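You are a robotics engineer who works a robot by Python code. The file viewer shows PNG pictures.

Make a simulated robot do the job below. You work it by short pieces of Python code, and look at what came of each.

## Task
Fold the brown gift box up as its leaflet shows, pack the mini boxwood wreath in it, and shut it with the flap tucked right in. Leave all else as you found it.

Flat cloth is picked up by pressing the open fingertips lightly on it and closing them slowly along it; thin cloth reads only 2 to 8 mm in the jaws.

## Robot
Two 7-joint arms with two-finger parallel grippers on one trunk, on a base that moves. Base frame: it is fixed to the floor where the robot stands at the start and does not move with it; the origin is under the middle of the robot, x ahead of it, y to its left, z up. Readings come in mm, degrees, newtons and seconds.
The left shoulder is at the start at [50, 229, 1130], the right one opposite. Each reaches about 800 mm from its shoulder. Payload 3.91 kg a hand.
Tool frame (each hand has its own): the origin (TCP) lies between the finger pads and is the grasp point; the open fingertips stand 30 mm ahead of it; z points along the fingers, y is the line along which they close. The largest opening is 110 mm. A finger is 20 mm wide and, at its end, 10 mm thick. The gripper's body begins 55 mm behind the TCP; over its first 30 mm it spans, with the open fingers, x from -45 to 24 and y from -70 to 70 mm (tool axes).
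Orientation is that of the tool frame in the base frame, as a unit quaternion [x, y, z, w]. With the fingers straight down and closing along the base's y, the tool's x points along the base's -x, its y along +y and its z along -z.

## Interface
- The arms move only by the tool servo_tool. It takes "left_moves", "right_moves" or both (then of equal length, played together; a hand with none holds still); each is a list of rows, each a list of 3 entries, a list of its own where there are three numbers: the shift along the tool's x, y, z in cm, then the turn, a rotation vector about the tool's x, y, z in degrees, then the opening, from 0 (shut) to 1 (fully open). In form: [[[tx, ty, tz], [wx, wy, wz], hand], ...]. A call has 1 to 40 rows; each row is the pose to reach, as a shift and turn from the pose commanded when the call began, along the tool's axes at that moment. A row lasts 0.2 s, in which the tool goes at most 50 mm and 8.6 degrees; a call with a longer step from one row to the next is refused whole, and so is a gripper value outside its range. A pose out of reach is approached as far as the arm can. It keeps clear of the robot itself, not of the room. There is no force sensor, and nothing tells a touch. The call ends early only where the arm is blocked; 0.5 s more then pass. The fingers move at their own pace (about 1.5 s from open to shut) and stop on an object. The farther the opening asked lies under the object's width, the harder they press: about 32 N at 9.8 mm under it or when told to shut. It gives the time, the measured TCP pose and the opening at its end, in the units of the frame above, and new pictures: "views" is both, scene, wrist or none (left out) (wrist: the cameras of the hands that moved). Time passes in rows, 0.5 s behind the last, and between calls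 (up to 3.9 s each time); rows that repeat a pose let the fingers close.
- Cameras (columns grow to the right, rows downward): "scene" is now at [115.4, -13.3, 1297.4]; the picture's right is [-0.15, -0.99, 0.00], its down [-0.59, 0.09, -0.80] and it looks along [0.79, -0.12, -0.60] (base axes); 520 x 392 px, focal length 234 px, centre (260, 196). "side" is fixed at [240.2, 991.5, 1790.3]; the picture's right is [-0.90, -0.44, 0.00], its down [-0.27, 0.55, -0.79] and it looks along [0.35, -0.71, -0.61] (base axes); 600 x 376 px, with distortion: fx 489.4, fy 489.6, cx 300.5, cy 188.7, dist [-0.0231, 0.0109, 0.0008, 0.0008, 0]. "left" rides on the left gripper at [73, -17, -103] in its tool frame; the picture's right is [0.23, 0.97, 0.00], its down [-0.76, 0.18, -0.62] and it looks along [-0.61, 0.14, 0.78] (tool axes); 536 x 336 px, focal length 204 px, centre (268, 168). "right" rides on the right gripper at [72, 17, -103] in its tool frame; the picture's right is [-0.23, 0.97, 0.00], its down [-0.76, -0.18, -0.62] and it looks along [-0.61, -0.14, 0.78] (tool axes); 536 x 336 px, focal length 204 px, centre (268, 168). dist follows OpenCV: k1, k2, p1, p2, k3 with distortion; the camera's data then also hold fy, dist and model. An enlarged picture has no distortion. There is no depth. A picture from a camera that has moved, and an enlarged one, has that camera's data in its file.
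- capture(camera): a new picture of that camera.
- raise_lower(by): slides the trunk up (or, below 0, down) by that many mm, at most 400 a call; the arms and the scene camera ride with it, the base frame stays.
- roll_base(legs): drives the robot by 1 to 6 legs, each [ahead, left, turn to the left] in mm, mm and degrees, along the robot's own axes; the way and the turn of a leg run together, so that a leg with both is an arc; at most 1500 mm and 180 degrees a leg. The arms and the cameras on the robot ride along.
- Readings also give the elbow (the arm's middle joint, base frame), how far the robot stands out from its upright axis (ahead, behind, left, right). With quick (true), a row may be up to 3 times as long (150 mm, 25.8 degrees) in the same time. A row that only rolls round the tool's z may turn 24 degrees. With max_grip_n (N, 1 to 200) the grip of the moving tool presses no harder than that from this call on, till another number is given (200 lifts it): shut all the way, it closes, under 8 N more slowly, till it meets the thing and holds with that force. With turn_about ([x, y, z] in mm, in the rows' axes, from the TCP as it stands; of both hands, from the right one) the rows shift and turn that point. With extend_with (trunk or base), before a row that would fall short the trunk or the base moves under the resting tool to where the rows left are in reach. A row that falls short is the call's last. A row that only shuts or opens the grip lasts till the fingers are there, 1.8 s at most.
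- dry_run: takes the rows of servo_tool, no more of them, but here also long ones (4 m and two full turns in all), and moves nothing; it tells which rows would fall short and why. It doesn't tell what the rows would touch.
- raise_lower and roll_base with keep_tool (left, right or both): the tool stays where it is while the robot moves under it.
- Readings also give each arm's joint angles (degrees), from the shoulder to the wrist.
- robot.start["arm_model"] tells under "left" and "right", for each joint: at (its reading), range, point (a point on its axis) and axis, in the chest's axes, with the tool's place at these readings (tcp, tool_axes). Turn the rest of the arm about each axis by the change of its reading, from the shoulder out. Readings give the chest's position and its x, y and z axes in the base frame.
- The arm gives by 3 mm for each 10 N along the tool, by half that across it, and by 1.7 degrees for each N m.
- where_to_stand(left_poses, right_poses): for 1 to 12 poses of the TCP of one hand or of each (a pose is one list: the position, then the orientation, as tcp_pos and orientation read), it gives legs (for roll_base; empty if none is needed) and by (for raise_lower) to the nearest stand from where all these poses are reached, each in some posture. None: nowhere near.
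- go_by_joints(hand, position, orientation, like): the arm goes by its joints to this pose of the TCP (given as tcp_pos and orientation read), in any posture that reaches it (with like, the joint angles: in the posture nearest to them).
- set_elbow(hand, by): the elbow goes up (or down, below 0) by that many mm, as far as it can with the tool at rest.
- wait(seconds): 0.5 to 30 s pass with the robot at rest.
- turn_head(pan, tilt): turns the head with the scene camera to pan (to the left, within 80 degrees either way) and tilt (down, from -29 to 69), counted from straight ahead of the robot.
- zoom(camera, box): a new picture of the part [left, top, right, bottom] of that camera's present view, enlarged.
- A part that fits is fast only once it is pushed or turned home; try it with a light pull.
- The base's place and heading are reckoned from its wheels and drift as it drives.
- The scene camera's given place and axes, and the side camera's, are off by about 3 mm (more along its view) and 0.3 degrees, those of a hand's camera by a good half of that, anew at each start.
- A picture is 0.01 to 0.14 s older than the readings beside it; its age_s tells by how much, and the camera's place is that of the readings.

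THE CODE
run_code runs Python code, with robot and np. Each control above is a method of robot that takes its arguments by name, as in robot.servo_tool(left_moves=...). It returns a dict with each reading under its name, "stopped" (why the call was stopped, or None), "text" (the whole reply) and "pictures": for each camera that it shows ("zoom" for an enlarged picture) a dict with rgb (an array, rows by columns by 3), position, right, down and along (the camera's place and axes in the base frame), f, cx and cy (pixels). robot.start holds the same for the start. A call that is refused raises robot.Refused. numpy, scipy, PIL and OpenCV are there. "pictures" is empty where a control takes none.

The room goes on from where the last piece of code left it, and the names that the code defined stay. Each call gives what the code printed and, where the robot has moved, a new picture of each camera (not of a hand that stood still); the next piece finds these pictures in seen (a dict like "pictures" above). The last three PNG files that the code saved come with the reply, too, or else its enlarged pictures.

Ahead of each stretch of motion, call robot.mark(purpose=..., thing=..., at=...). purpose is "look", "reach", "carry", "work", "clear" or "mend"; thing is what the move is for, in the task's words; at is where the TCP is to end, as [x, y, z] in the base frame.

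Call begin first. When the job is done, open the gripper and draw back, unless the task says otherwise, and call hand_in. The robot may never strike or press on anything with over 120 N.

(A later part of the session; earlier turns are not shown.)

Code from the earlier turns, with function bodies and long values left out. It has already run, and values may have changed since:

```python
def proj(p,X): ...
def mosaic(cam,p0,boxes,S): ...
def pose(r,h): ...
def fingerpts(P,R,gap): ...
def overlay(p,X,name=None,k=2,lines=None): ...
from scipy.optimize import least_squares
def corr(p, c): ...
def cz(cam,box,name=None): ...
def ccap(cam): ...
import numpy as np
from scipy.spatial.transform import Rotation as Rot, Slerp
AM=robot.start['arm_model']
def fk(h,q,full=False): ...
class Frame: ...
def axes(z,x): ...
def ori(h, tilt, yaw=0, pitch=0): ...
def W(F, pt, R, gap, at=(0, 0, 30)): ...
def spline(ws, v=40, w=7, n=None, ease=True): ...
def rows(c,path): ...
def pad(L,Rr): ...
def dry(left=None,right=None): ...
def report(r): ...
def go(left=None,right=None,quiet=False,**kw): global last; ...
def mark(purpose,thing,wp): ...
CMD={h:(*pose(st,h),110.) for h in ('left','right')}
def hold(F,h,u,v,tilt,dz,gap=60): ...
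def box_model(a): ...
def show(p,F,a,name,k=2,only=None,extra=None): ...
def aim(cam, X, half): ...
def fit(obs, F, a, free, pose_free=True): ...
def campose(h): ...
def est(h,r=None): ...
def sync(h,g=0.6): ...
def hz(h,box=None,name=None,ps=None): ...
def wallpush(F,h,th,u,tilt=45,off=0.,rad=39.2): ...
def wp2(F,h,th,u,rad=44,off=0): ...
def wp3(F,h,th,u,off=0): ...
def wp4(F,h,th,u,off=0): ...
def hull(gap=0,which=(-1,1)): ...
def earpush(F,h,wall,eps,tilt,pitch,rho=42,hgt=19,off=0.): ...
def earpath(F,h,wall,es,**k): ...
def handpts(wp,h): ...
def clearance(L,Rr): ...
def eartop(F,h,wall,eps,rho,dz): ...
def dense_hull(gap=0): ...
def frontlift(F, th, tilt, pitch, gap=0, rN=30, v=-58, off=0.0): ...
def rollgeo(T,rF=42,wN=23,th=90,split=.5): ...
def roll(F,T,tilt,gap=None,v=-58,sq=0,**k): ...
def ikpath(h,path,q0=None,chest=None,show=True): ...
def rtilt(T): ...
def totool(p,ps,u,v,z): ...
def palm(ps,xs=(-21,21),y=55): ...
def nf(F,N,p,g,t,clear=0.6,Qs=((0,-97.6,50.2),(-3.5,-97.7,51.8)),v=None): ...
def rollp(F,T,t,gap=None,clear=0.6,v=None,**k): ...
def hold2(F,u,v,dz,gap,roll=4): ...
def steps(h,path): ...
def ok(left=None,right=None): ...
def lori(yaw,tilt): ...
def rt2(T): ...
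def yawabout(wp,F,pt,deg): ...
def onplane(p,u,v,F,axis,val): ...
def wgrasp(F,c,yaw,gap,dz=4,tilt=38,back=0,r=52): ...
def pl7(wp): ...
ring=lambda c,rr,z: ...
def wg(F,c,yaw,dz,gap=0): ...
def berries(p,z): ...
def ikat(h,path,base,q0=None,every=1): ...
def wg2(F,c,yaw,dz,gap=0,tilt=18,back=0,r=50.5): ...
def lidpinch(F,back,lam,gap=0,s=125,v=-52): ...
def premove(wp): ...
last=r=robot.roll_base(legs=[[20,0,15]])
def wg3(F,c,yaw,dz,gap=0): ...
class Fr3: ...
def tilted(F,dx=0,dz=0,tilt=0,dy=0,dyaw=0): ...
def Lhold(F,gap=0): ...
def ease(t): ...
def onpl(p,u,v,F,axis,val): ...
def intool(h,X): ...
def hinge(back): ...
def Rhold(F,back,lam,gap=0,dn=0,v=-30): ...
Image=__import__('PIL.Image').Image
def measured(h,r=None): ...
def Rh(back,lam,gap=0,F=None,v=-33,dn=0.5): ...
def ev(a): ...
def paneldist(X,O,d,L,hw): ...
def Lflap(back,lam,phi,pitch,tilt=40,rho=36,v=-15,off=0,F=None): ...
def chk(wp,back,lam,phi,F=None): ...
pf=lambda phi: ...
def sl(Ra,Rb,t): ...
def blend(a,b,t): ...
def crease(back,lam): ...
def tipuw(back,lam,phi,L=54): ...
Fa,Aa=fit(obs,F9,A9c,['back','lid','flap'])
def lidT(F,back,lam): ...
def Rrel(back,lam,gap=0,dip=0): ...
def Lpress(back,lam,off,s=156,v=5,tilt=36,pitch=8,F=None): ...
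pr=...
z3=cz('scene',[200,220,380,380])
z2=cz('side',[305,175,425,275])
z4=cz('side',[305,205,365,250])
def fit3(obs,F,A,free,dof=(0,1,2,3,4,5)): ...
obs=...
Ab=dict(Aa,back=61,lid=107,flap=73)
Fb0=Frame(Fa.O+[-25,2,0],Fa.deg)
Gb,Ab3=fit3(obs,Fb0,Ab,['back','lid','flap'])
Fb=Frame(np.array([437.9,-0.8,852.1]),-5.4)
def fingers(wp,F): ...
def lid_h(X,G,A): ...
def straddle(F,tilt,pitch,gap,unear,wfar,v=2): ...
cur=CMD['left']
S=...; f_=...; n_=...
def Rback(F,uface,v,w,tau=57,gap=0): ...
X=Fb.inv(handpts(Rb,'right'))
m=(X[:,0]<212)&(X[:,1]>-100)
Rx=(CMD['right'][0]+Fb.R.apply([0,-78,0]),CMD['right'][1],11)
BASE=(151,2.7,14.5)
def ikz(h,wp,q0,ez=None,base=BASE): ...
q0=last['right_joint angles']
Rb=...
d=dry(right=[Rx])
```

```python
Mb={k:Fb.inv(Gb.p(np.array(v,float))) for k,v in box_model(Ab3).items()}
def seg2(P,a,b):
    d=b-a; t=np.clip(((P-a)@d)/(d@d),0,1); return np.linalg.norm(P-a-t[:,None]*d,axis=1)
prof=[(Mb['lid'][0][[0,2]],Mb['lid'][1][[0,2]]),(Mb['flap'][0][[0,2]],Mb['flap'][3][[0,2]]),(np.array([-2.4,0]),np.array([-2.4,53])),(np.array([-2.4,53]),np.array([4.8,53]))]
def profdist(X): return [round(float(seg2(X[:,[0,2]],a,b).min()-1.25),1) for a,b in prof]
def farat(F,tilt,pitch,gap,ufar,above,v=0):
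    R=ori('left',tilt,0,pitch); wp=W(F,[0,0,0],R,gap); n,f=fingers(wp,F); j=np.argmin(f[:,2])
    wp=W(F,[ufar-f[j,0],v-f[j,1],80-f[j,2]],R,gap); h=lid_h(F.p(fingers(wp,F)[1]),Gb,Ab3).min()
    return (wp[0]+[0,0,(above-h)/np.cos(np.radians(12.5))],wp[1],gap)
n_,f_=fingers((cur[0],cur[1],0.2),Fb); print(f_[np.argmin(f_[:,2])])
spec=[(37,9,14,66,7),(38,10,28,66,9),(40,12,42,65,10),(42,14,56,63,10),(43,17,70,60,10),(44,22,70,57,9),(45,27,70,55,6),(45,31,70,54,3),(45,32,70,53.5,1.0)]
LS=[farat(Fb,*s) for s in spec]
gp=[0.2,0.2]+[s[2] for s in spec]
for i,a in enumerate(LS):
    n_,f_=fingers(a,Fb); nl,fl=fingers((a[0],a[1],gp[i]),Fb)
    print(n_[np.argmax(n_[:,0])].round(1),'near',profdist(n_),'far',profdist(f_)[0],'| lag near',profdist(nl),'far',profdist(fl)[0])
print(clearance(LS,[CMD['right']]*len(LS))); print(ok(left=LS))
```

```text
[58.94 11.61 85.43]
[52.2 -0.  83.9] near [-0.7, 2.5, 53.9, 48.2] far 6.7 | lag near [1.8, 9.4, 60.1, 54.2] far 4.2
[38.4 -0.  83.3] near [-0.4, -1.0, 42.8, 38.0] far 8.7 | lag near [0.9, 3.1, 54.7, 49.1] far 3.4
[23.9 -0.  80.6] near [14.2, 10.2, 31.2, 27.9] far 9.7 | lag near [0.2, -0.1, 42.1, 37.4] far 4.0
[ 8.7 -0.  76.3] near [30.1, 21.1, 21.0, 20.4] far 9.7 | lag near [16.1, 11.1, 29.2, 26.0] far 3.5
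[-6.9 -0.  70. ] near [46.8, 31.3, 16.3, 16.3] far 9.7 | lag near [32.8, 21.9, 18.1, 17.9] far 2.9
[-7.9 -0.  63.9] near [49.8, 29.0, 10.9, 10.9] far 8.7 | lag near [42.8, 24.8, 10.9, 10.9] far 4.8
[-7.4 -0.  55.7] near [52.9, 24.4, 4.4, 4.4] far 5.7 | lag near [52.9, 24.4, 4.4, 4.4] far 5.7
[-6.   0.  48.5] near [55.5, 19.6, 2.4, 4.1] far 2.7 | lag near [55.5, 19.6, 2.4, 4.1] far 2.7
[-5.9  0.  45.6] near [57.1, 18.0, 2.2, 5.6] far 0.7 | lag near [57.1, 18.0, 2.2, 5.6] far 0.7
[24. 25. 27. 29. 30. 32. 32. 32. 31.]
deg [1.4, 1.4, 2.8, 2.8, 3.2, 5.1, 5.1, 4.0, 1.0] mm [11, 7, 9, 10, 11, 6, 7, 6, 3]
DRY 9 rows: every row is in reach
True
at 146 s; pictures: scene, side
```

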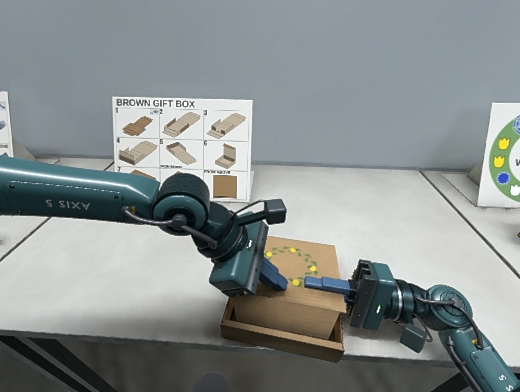

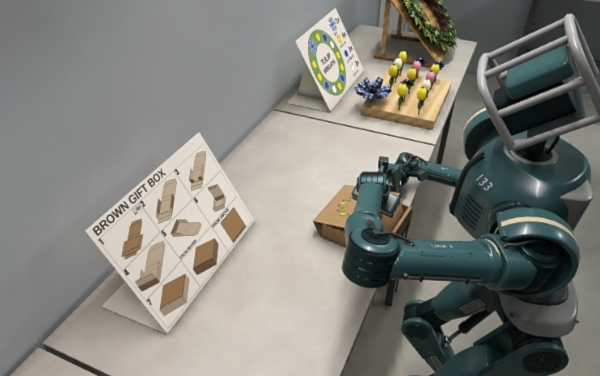

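```python
spec=[(37,8,14,63,11),(38,9,28,64,16),(40,11,42,64,17),(42,14,56,62,15),(43,17,70,59,12),(44,22,70,55,9),(45,27,70,53,6),(45,31,70,52.5,3),(45,32,70,52.5,1.0)]
LS=[farat(Fb,*s) for s in spec]
gp=[0.2,0.2]+[s[2] for s in spec]
mn=[]
for i,a in enumerate(LS):
    n_,f_=fingers(a,Fb); nl,fl=fingers((a[0],a[1],gp[i]),Fb); mn.append((min(profdist(n_)),min(profdist(nl)),profdist(fl)[0]))
print(mn)
if min(min(m[:2]) for m in mn)>2.5 and ok(left=LS):
    mark('reach','front wall and lid of the gift box',LS[-1])
    r=go(left=LS)
    pr=hz('right'); show(pr,Gb,Ab3,'a.png')
    pl_=hz('left'); show(pl_,Gb,Ab3,'b.png')
    z3=cz('scene',[200,220,380,380]); show(z3,Gb,Ab3,'c.png')
```

```text
[(3.6, 6.0, 8.3), (6.8, 8.3, 10.7), (15.3, 6.8, 11.2), (24.7, 14.7, 8.5), (18.8, 20.2, 4.9), (12.3, 12.2, 4.8), (6.4, 6.4, 5.7), (3.9, 3.9, 2.7), (3.2, 3.2, 0.7)]
deg [1.0, 1.4, 2.8, 3.6, 3.2, 5.1, 5.1, 4.0, 1.0] mm [12, 7, 8, 11, 13, 8, 7, 6, 3]
DRY 9 rows: every row is in reach
left tcp [446.6  13.9 940.4] err [-0.65  1.02  0.29] rot err [-0.3  -0.04 -0.05] gap 70.5 q [89.0, 32.0, -107.0, 135.5, -139.0, 32.4, 4.0] elbow [374.7, 448.5, 1120.8]
right tcp [513.  -70.2 927.3] err [ 2.49  1.47 -0.09] rot err [ 0.06 -0.11 -0.09] gap 2.3 q [-20.4, 26.8, 9.5, 125.6, -68.6, 62.8, -150.8] elbow [224.8, -364.5, 865.2]
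t 148.4 stopped None chest [153.1, 3.0, 1128.6]
at 148 s; pictures: scene, left, side, a.png, b.png, c.png
```

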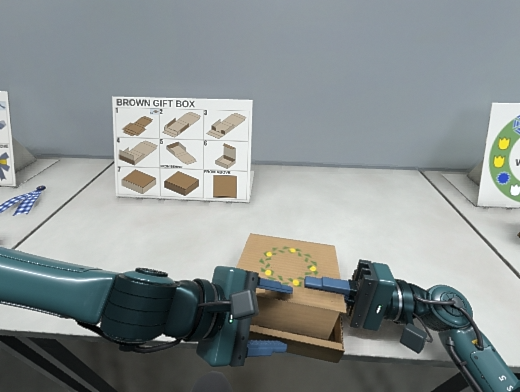

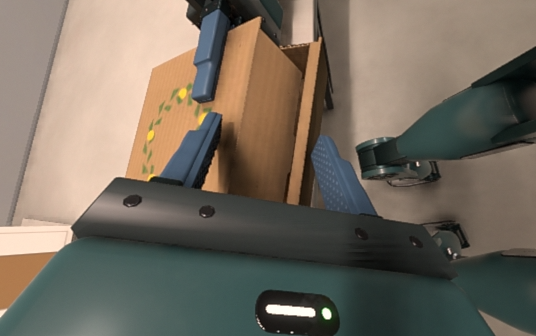

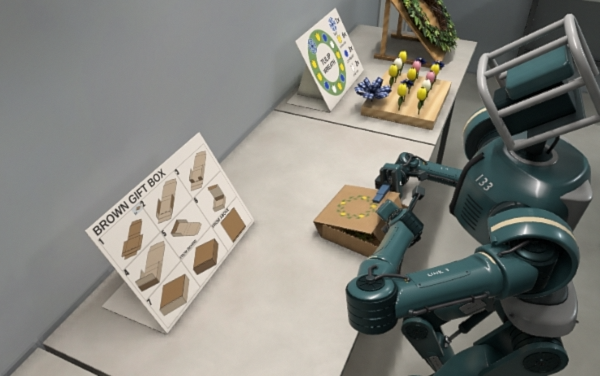

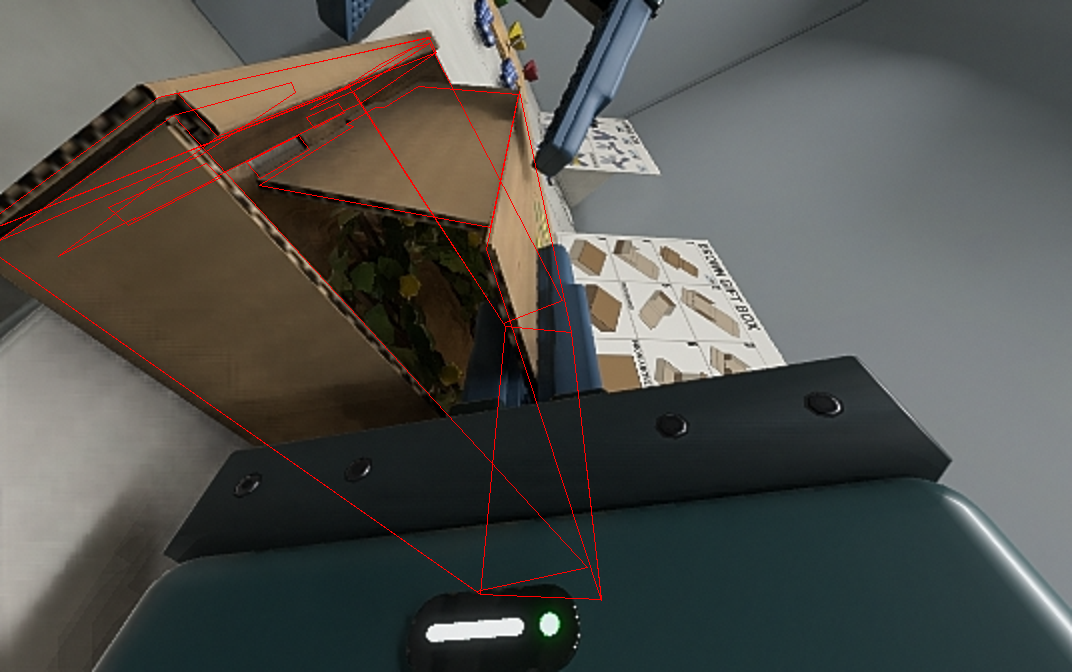

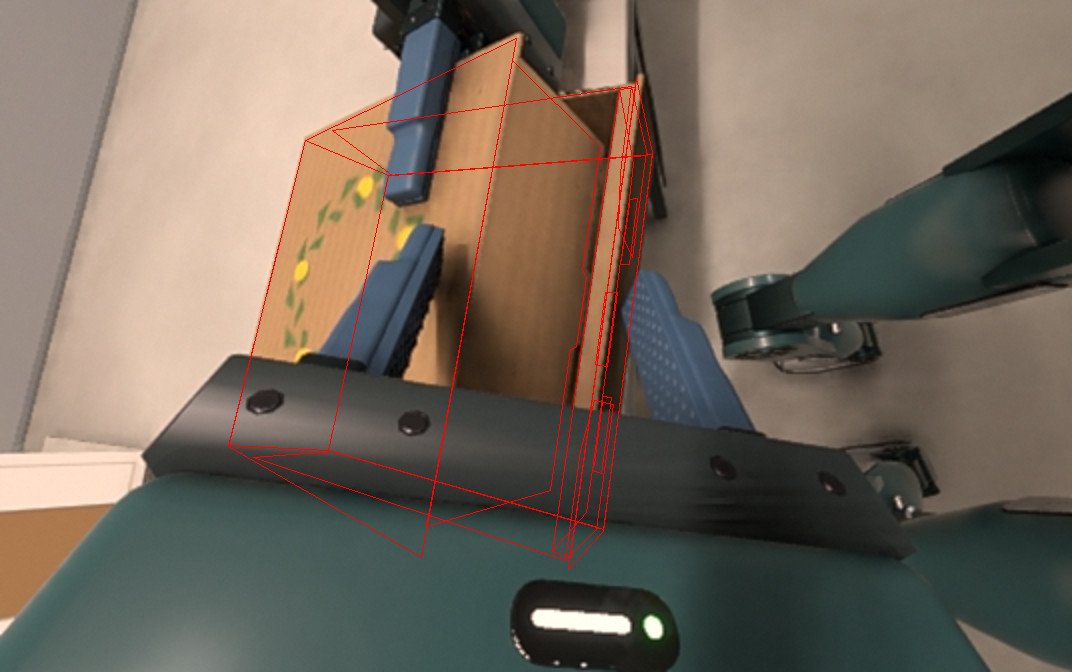

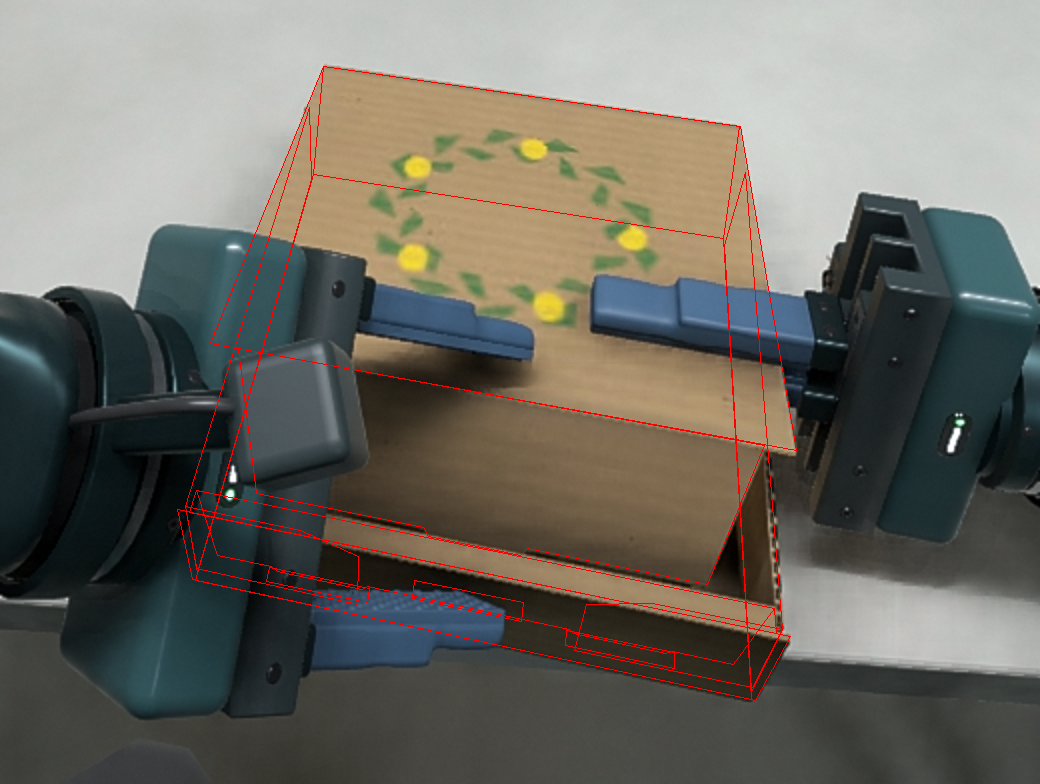

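```python
c=CMD['right']; Ropen=(c[0],c[1],11)
def shift(a,d,F=None,gap=None): return (a[0]+(F or Fb).R.apply(d),a[1],a[2] if gap is None else gap)
Rq=Rback(Fb,213,-22,28,32)[1]; Rq_box=Fb.R.inv()*Rq; Rc_box=Fb.R.inv()*c[1]
E1=[shift(Ropen,[0,-12,0]),shift(Ropen,[0,-42,0]),shift(Ropen,[0,-70,0])]
t0=Fb.inv(E1[-1][0]+E1[-1][1].apply([0,0,30])); print(t0)
ws=[E1[-1],W(Fb,[100,-122,79],sl(Rc_box,Rq_box,0.15),11),W(Fb,[160,-124,78],sl(Rc_box,Rq_box,0.55),0),W(Fb,[212,-108,72],sl(Rc_box,Rq_box,0.9),0),W(Fb,[228,-78,61],Rq_box,0)]
E2=spline(ws,n=7)
for a in E1+E2:
    X=Fb.inv(np.vstack([handpts(a,'right'),a[0]+a[1].apply(dense_hull(a[2]))])); m=X[:,1]>-100
    print(Fb.inv(a[0]+a[1].apply([0,0,30])).round(0),round(a[2]),'low',X[:,2].min().round(0),'to lid',(seg2(X[m][:,[0,2]],*prof[0]).min().round(1)-1.25 if m.any() else None))
pth=[Ropen]+E1+E2
print(clearance([CMD['left']]*len(pth),pth)); print(ok(right=pth))
q=last['right_joint angles']
for a in pth[1::2]+[Rback(Fb,213,-22,28,32)]:
    q,e,er=ikz('right',a,q); print(q.round(),e.round())
```

```text
[  78.86 -103.73   75.26]
[ 79. -46.  75.] 11 low 11.0 to lid 4.05
[ 79. -76.  75.] 11 low 11.0 to lid 4.05
[  79. -104.   75.] 11 low 11.0 to lid None
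[  92. -117.   78.] 11 low 19.0 to lid None
[ 118. -124.   80.] 9 low 32.0 to lid None
[ 145. -125.   79.] 2 low 42.0 to lid None
[ 173. -122.   77.] 0 low 50.0 to lid None
[ 201. -114.   73.] 0 low 57.0 to lid None
[221. -96.  68.] 0 low 59.0 to lid 14.25
[228. -78.  61.] 0 low 55.0 to lid 11.15
[ 31.  40.  66.  93. 109. 124. 139. 156. 172. 180. 178.]
deg [0.0, 0.0, 0.0, 0.0, 3.1, 6.1, 6.2, 6.3, 6.5, 4.4, 1.4] mm [0, 12, 30, 28, 19, 27, 28, 28, 30, 28, 20]
DRY 11 rows: every row is in reach
True
[ -22.   27.   12.  125.  -66.   65. -152.] [ 213. -369.  869.]
[ -27.   29.   23.  122.  -58.   73. -156.] [ 194. -383.  882.]
[ -21.   37.   24.  118.  -60.   74. -152.] [ 239. -413.  898.]
[  -7.   47.   16.  112.  -68.   75. -148.] [ 307. -432.  922.]
[  11.   49.    1.  106.  -79.   77. -144.] [ 371. -417.  932.]
[  17.   40.  -11.  104.  -91.   72. -141.] [ 392. -374.  905.]
at 148 s; pictures: scene, side
```

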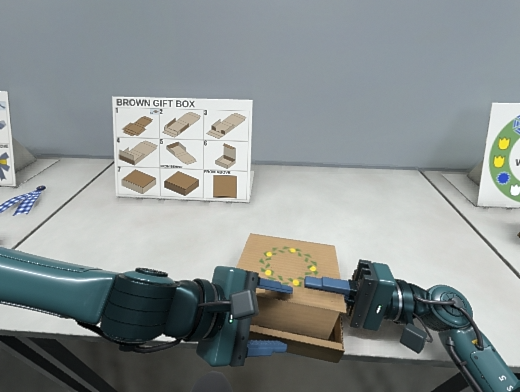

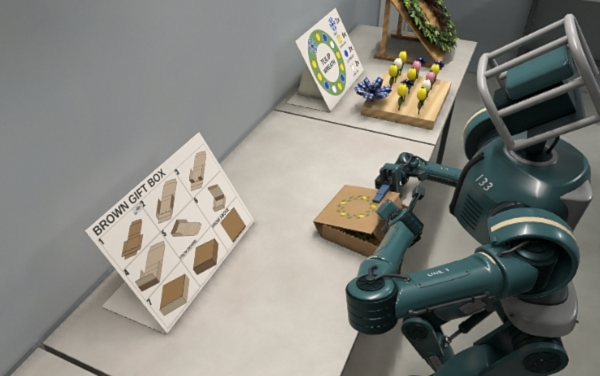

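```python
mark('clear','lid of the gift box',Ropen)
r=go(right=[Ropen])
pr=hz('right'); show(pr,Gb,Ab3,'a.png')
z3=cz('scene',[200,220,380,380]); show(z3,Gb,Ab3,'c.png')
z2=cz('side',[305,175,425,275]); show(z2,Gb,Ab3,'b.png')
```

```text
left tcp [446.7  13.9 940.6] err [-0.55  1.02  0.49] rot err [-0.3  -0.04 -0.05] gap 70.5 q [89.1, 32.0, -107.0, 135.5, -138.9, 32.4, 4.0] elbow [375.1, 447.1, 1119.2]
right tcp [513.  -70.2 927.3] err [ 2.49  1.47 -0.09] rot err [ 0.06 -0.11 -0.09] gap 11.3 q [-20.4, 26.8, 9.5, 125.6, -68.6, 62.8, -150.8] elbow [224.8, -364.5, 865.2]
t 149.0 stopped None chest [153.1, 3.0, 1128.6]
at 149 s; pictures: scene, right, side, a.png, c.png, b.png
```

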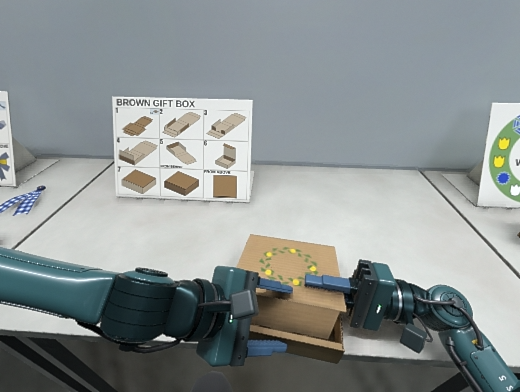

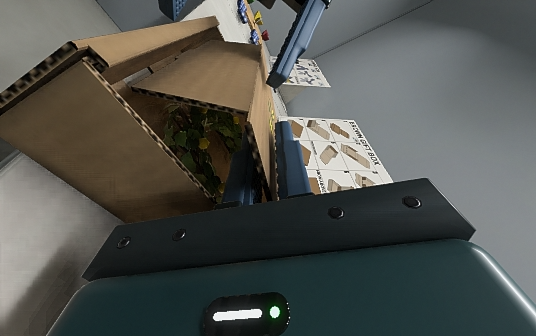

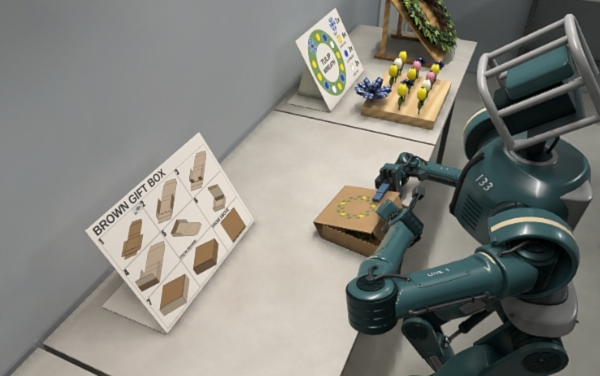

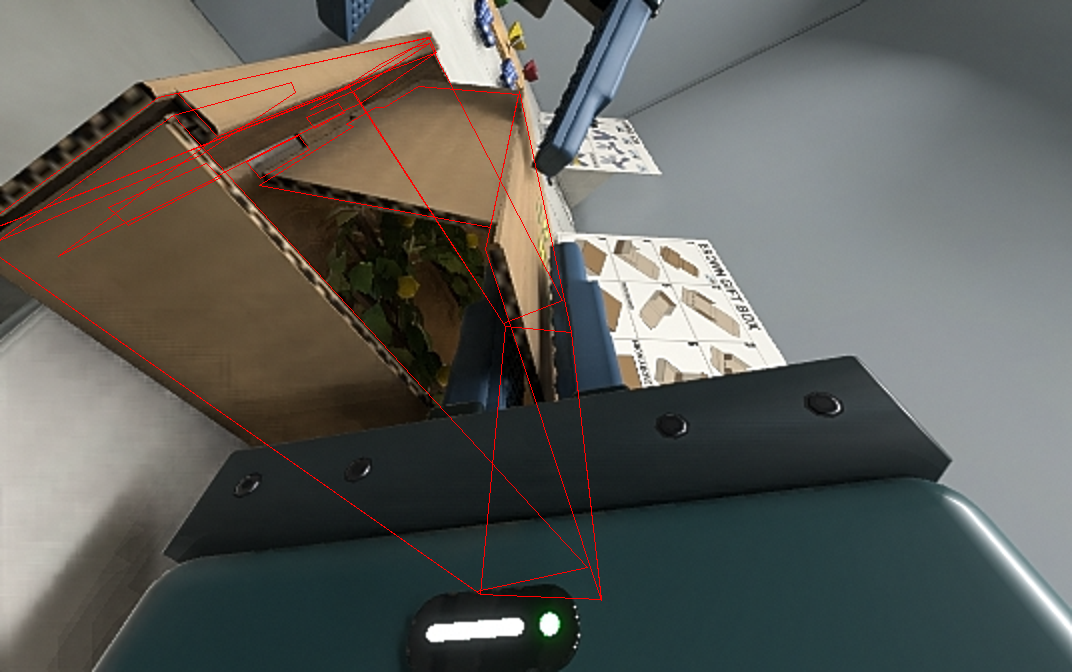

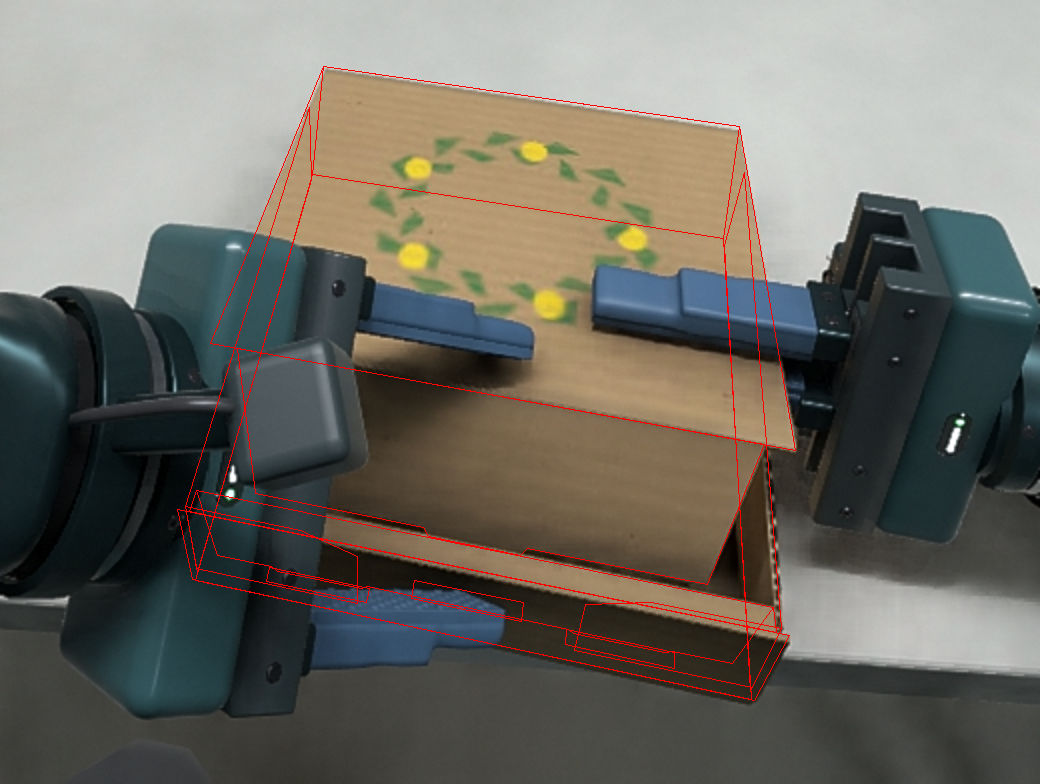

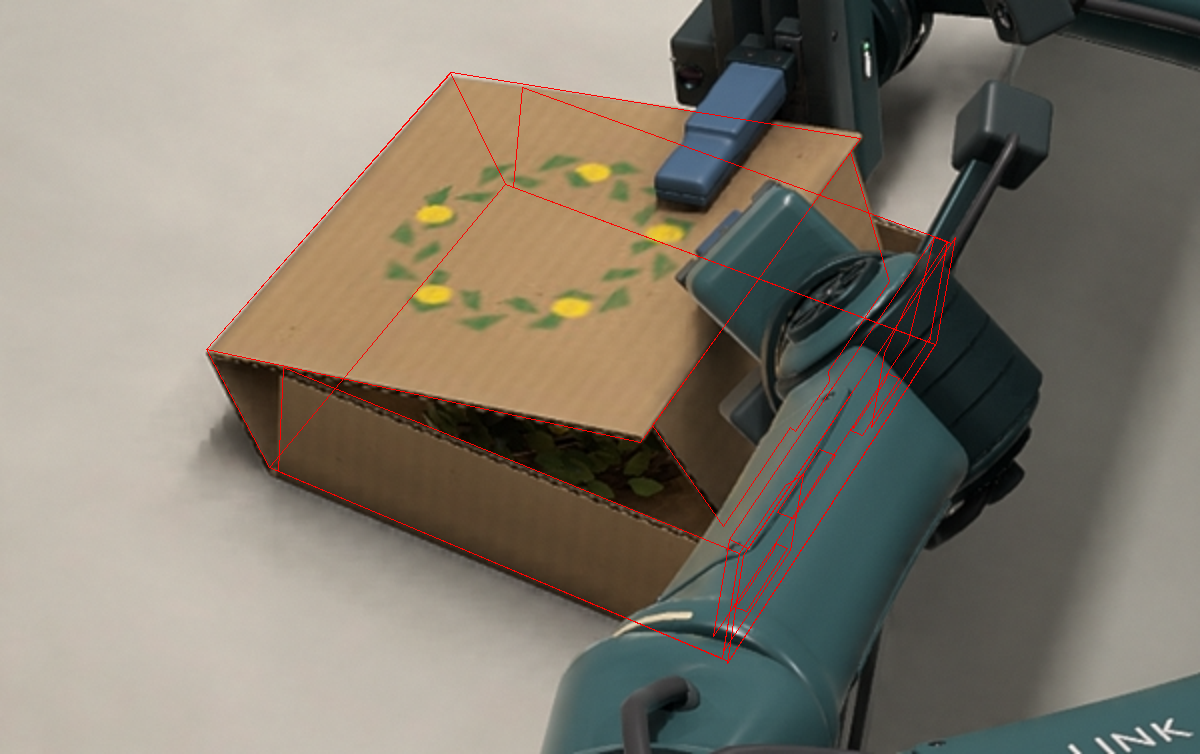

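```python
mark('reach','back wall of the gift box',E2[-1])
r=go(right=E1+E2)
pr=hz('right'); show(pr,Fb,Ab3,'a.png')
z3=cz('scene',[200,190,420,380]); show(z3,Fb,Ab3,'c.png')
z2=cz('side',[295,150,445,275]); show(z2,Fb,Ab3,'b.png')
```

```text
left tcp [446.6  13.9 940.6] err [-0.65  1.02  0.49] rot err [-0.16 -0.06 -0.01] gap 70.5 q [89.0, 32.0, -107.0, 135.5, -138.9, 32.4, 4.0] elbow [375.1, 447.1, 1119.2]
right tcp [ 653.  -123.3  929.8] err [-2.15  1.94  0.8 ] rot err [-0.45  0.21 -0.13] gap 0.0 q [15.1, 50.3, -6.6, 105.7, -80.4, 72.6, -142.0] elbow [387.3, -417.0, 943.4]
t 151.5 stopped None chest [153.0, 3.0, 1128.6]
at 151 s; pictures: scene, right, side, a.png, c.png, b.png
```

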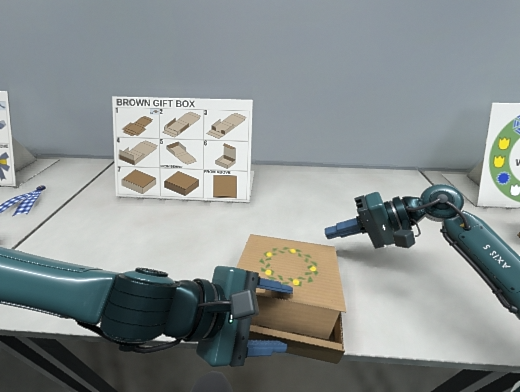

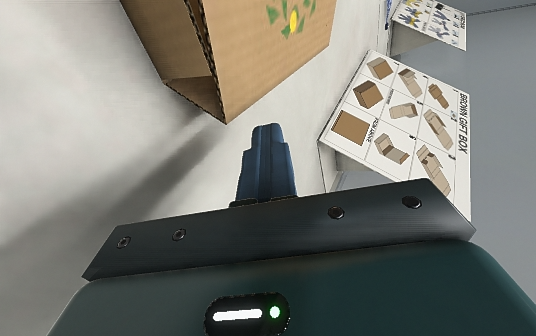

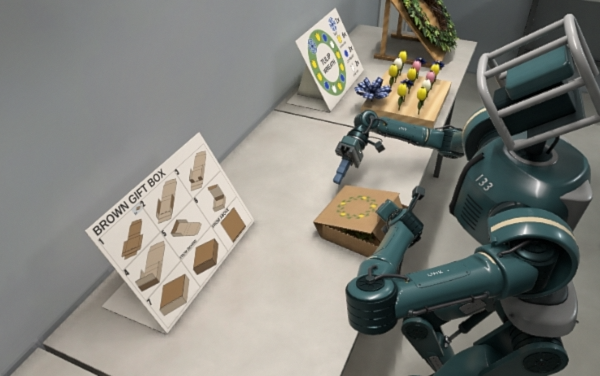

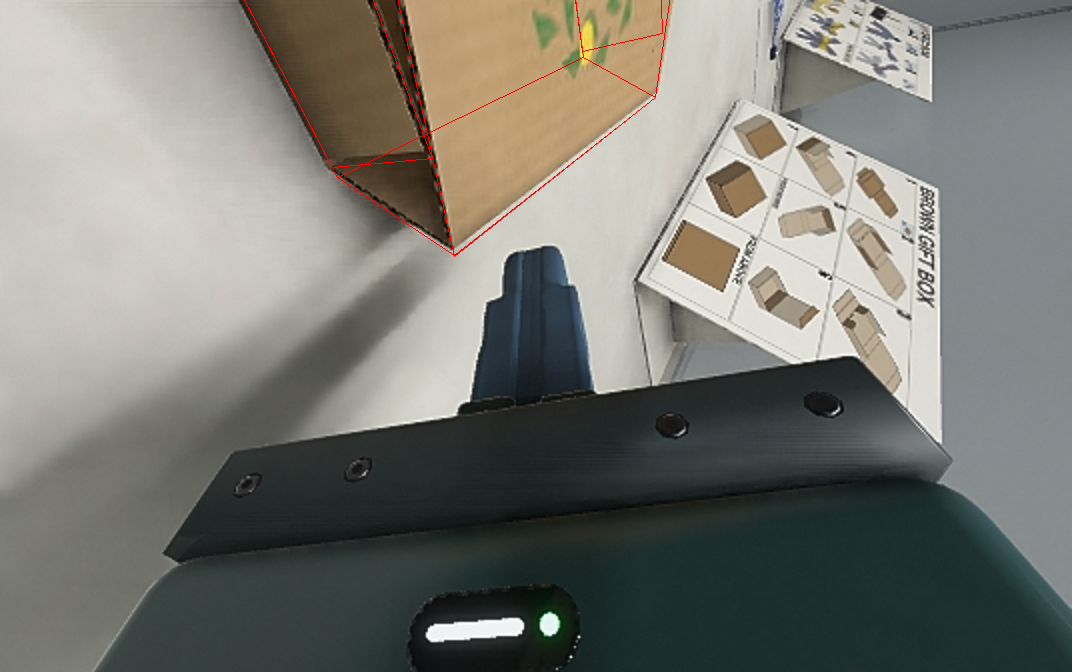

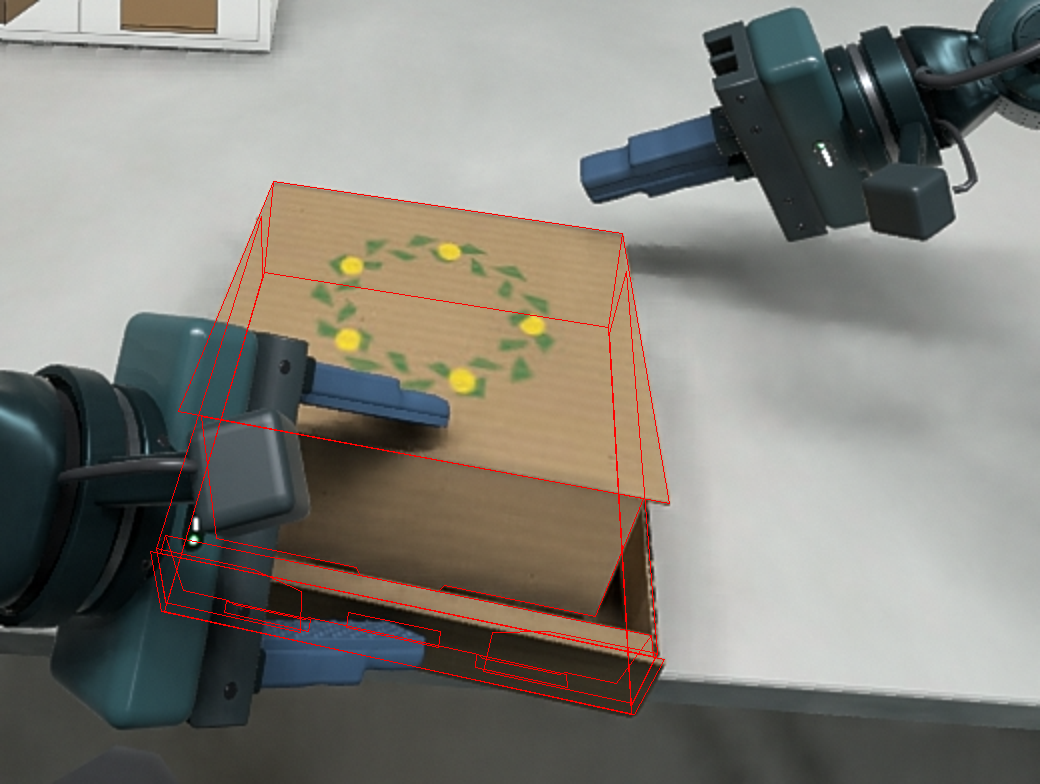

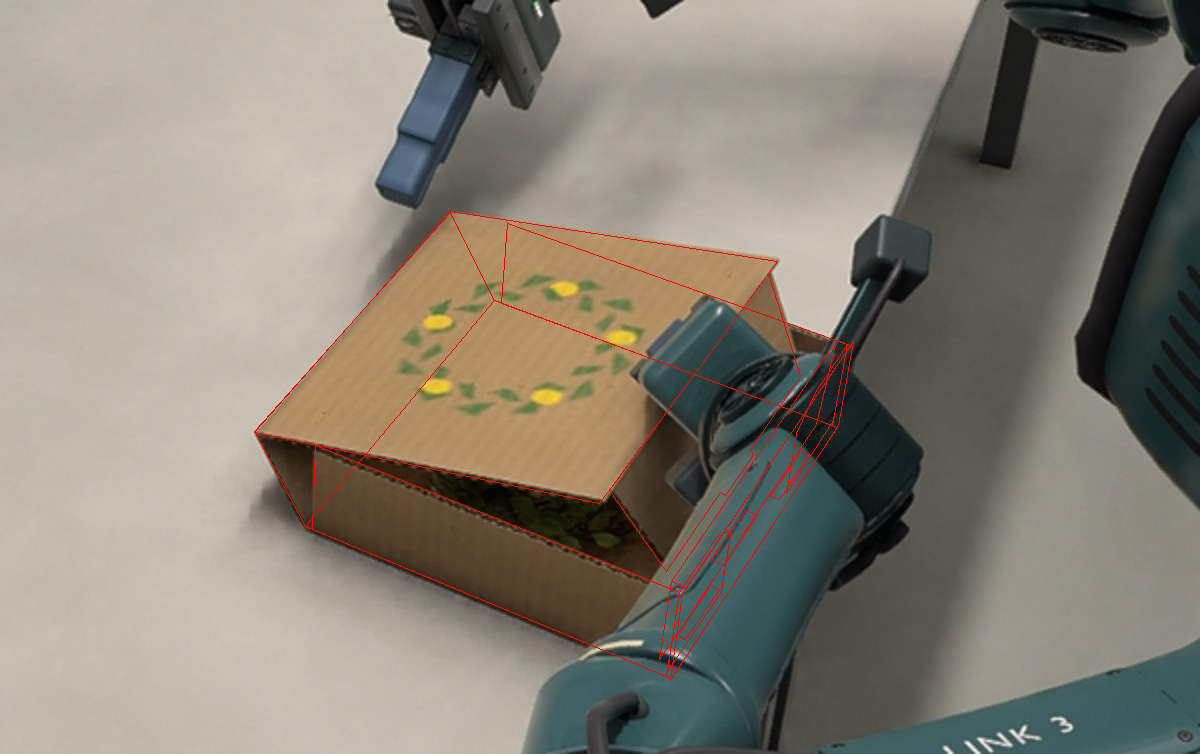

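```python
Rb0=Rback(Fb,214,-22,28,32)
RA=spline([CMD['right'],Rback(Fb,217,-47,42,32),Rb0],n=4)
L0_=CMD['left']; LA=[L0_]*len(RA)
trav=33*ease(np.linspace(0,1,9))[1:]
def rise(x):
    c=np.clip(np.cos(np.radians(58))-max(0,x-5.4)/53.3,-1,1); return 53.3*(np.sqrt(1-c*c)-np.sin(np.radians(58)))
LB=[shift(L0_,[x,0,0]) for x in trav]; RB=[shift(Rb0,[0,0,rise(x)]) for x in trav]
X=Fb.inv(handpts(Rb0,'right')); print('low',X[:,2].min(), 'palm v max',X[X[:,0]<211][:,1].max())
if ok(left=LA+LB,right=RA+RB):
    mark('reach','back wall of the gift box',Rb0)
    r=go(right=RA)
    print(r['right_elbow'])
    if not r['stopped']:
        mark('work','back wall of the gift box',LB[-1])
        r=go(left=LB,right=RB)
    Fc=Frame(Fb.p(29.6,0,0),Fb.deg); Ac=dict(Ab3,back=88,lid=79,flap=97)
    pr=hz('right'); show(pr,Fc,Ac,'a.png')
    z3=cz('scene',[200,190,420,380]); show(z3,Fc,Ac,'c.png')
    z2=cz('side',[295,160,425,265]); show(z2,Fc,Ac,'b.png')
```

```text
low 21.702910498444908 palm v max -59.63844963122141
deg [0.0, 0.0, 0.0, 0.0, 0.0, 0.0, 0.0, 0.0, 0.0, 0.0, 0.0, 0.0] mm [0, 0, 0, 0, 1, 4, 5, 6, 6, 5, 4, 1]
deg [0.0, 0.0, 0.0, 0.0, 0.0, 0.0, 0.0, 0.0, 0.0, 0.0, 0.0, 0.0] mm [11, 22, 22, 11, 0, 0, 3, 3, 2, 1, 0, 0]
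DRY 12 rows: every row is in reach
left tcp [446.6  13.9 940.6] err [-0.65  1.02  0.49] rot err [-0.16 -0.06 -0.01] gap 70.5 q [89.1, 32.0, -107.0, 135.5, -138.9, 32.4, 4.0] elbow [375.1, 447.1, 1119.2]
right tcp [657.5 -65.9 896.7] err [1.56 3.16 0.7 ] rot err [-0.3   0.04 -0.09] gap 0.0 q [18.8, 43.5, -15.4, 104.6, -88.8, 67.9, -139.6] elbow [402.3, -386.7, 918.1]
t 152.7 stopped None chest [153.1, 3.0, 1128.6]
[402.3, -386.7, 918.1]
left tcp [477.9  10.6 941.1] err [-2.2   0.83  0.99] rot err [ 0.17  0.37 -0.19] gap 70.8 q [92.4, 29.6, -108.5, 129.2, -132.0, 27.5, -0.4] elbow [380.3, 439.4, 1133.3]
right tcp [658.8 -68.5 905.9] err [2.86 0.56 1.81] rot err [-0.3   0.1  -0.19] gap 0.0 q [19.5, 44.0, -15.0, 104.8, -88.4, 68.5, -138.9] elbow [402.9, -389.0, 923.1]
t 154.7 stopped None chest [153.0, 3.0, 1128.6]
at 155 s; pictures: scene, right, left, side, a.png, c.png, b.png
```

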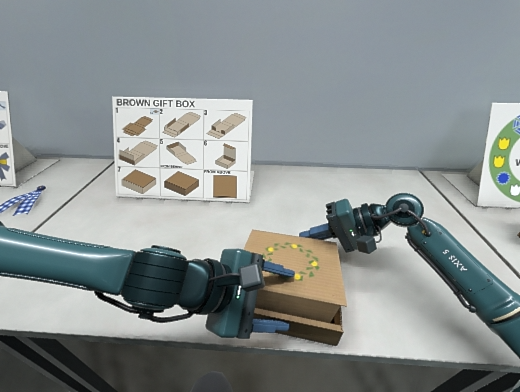

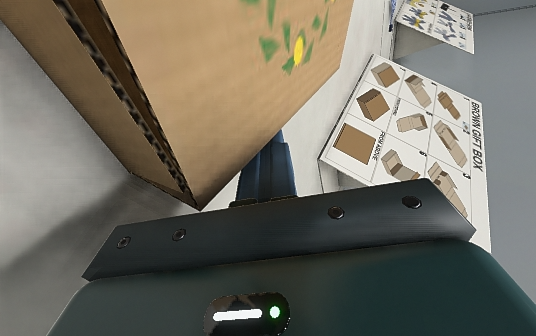

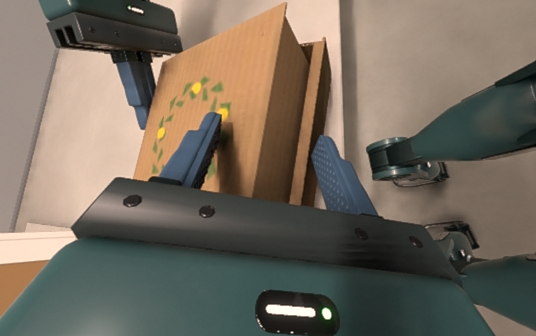

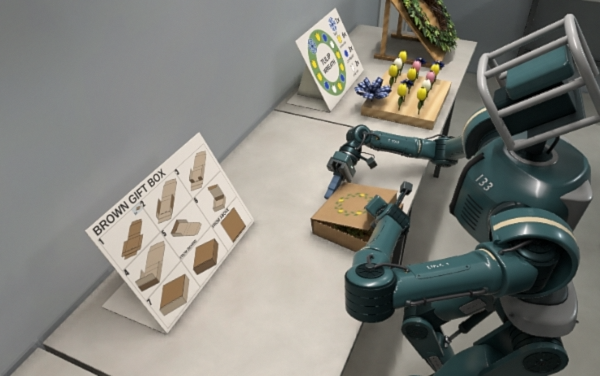

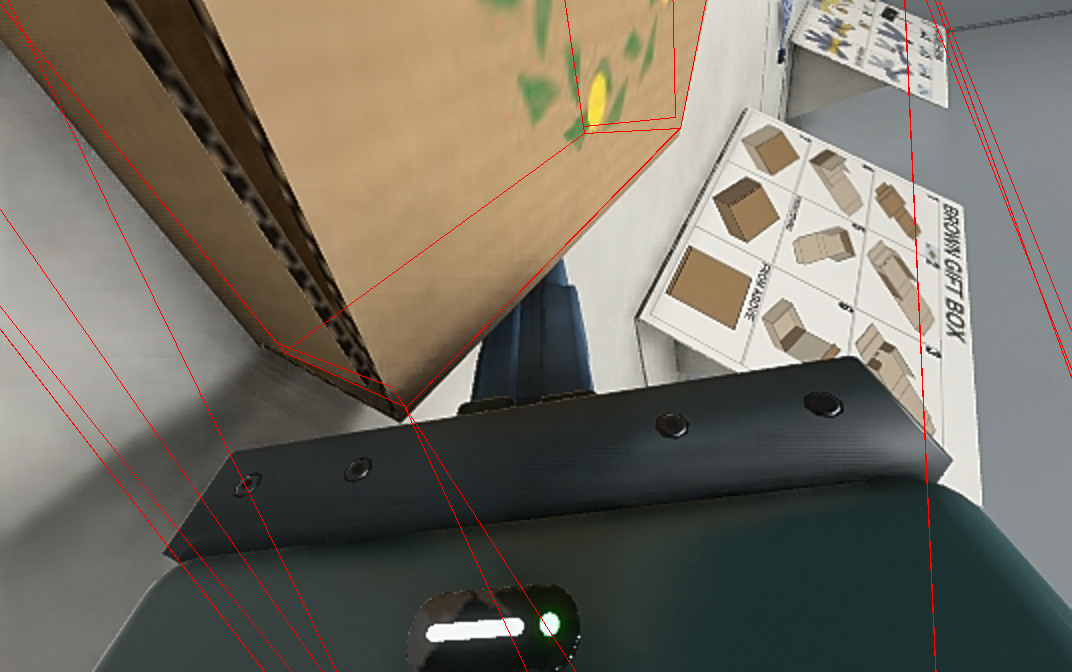

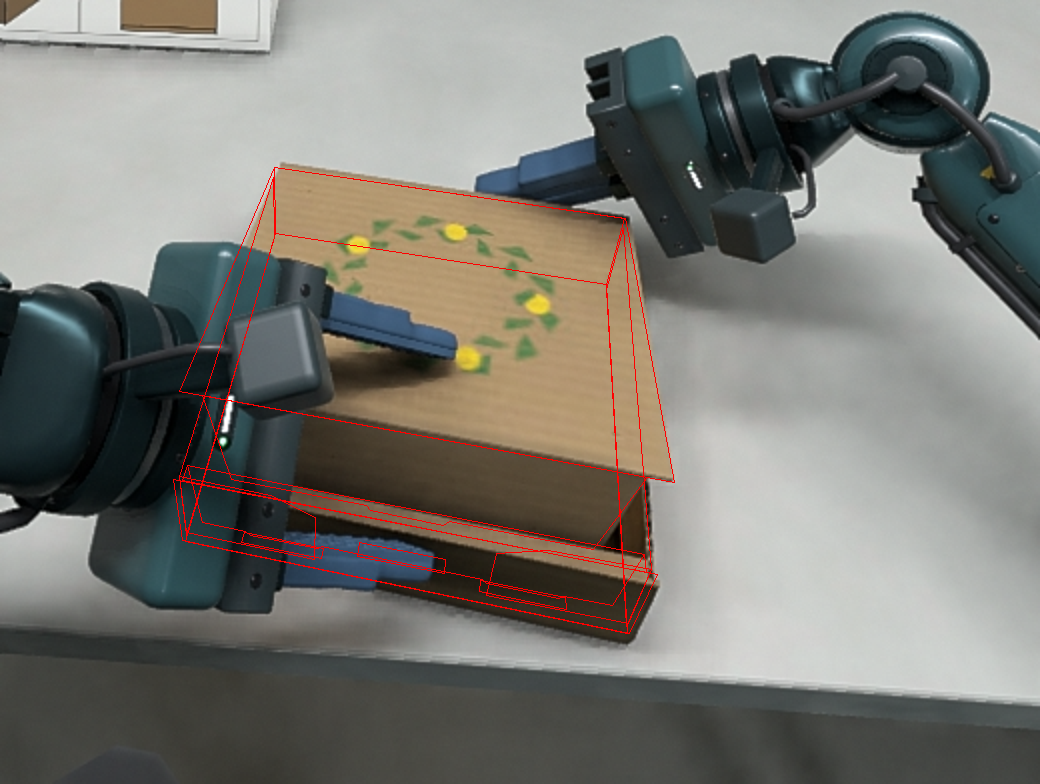

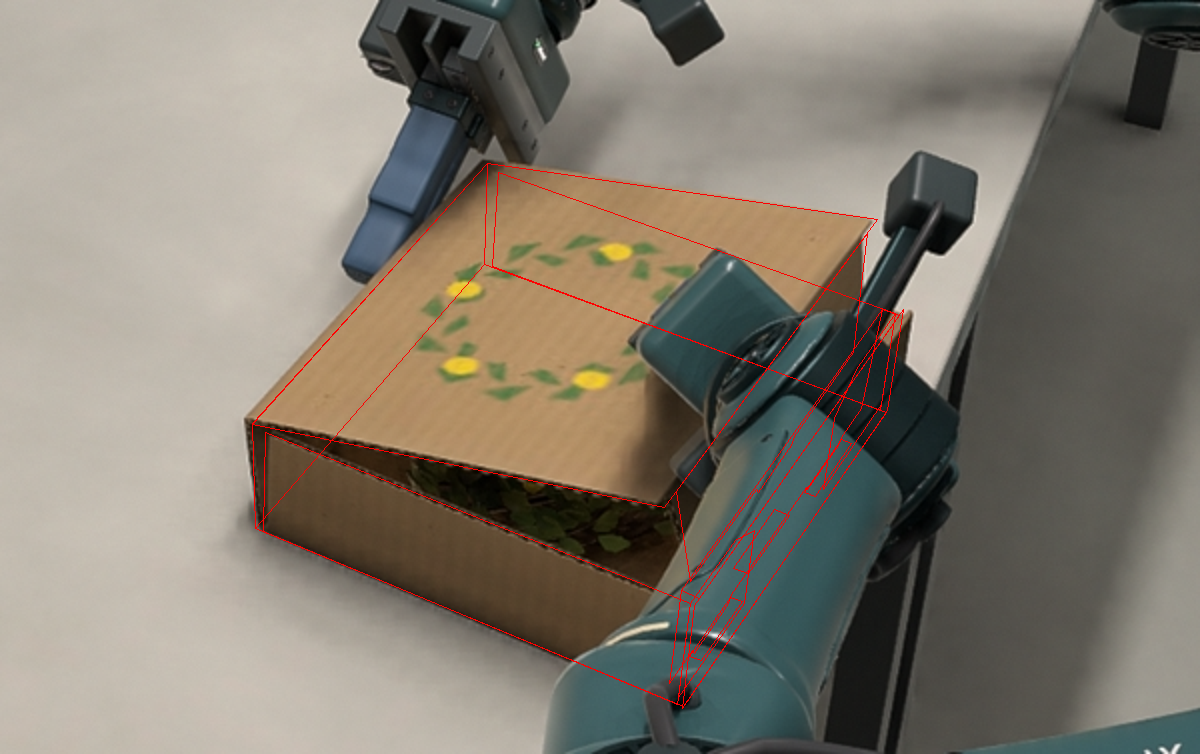

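```python
pl_=hz('left')
obs=[(z3,'front',1,658/2,583/2),(z3,'front',0,630/2,641/2),(z3,'back',1,629/2,216/2),(z3,'back',2,280/2,164/2),(z3,'lid',1,673/2,479/2),
 (z2,'back',2,247/2,421/2),(z2,'base',2,257/2,528/2),(z2,'wallL',2,268/2,432/2),(z2,'back',1,485/2,161/2),(z2,'lid',1,872/2,220/2),(z2,'lid',2,661/2,505/2),(z2,'front',1,911/2,313/2),
 (pr,'back',1,402/2,417/2),(pr,'base',3,266/2,347/2),(pr,'back',2,680/2,130/2),(pl_,'lid',1,285,4),(pl_,'front',1,325,38)]
Fc,Ac2=fit(obs,Fc,Ac,['back','lid'])
Gc,Ac3=fit3(obs,Fc,Ac,['back','lid'])
show(pl_,Fc,Ac2,'a.png')
zl=hz('left',[230,0,380,210]); Image.fromarray(zl['rgb']).resize((1072,672),Image.BICUBIC).save('b.png')
for nm,wp in (('cmd',CMD['left']),('meas',measured('left')+(70.5,))):
    n_,f_=fingers(wp,Fc); print(nm,'near',n_[np.argmax(n_[:,0])].round(1),n_[:,2].min().round(1),'far',f_[np.argmin(f_[:,2])].round(1),'above lid',lid_h(Fc.p(f_),Fc,Ac2).min().round(1))
X=Fc.inv(handpts(CMD['right'],'right')); T=CMD['right'][1].inv().apply(Fc.p(X)-CMD['right'][0]); X=X[T[:,2]<-50]
print('palm to box',np.linalg.norm(np.maximum(0,np.abs(X-[92,0,27])-[95,98,28]),axis=1).min())
```

```text
fit O [464.95  -3.36 852.1 ] deg -5.85 {'back': np.float64(82.7), 'lid': np.float64(84.5)} res mm [0.09 0.42 1.05 0.86 0.3  0.57 1.54 1.33 0.23 0.56 1.47 0.16 0.44 2.2
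 3.23 0.69 1.86]
O [464.8  -3.2 852.6] rpy [ 0.07  0.14 -5.86] {'back': np.float64(82.6), 'lid': np.float64(84.6)} res [0.1 0.4 1.1 0.9 0.3 0.6 1.6 1.3 0.3 0.6 1.5 0.4 0.4 2.1 3.2 0.7 1.7]
cmd near [-1.  -0.  45.8] 42.3 far [58.3  0.5 82.9] above lid 0.2
meas near [-3.8  0.7 46.7] 43.3 far [56.2  0.9 83.7] above lid 0.5
palm to box 4.828338077079653
at 155 s; pictures: a.png, b.png
```

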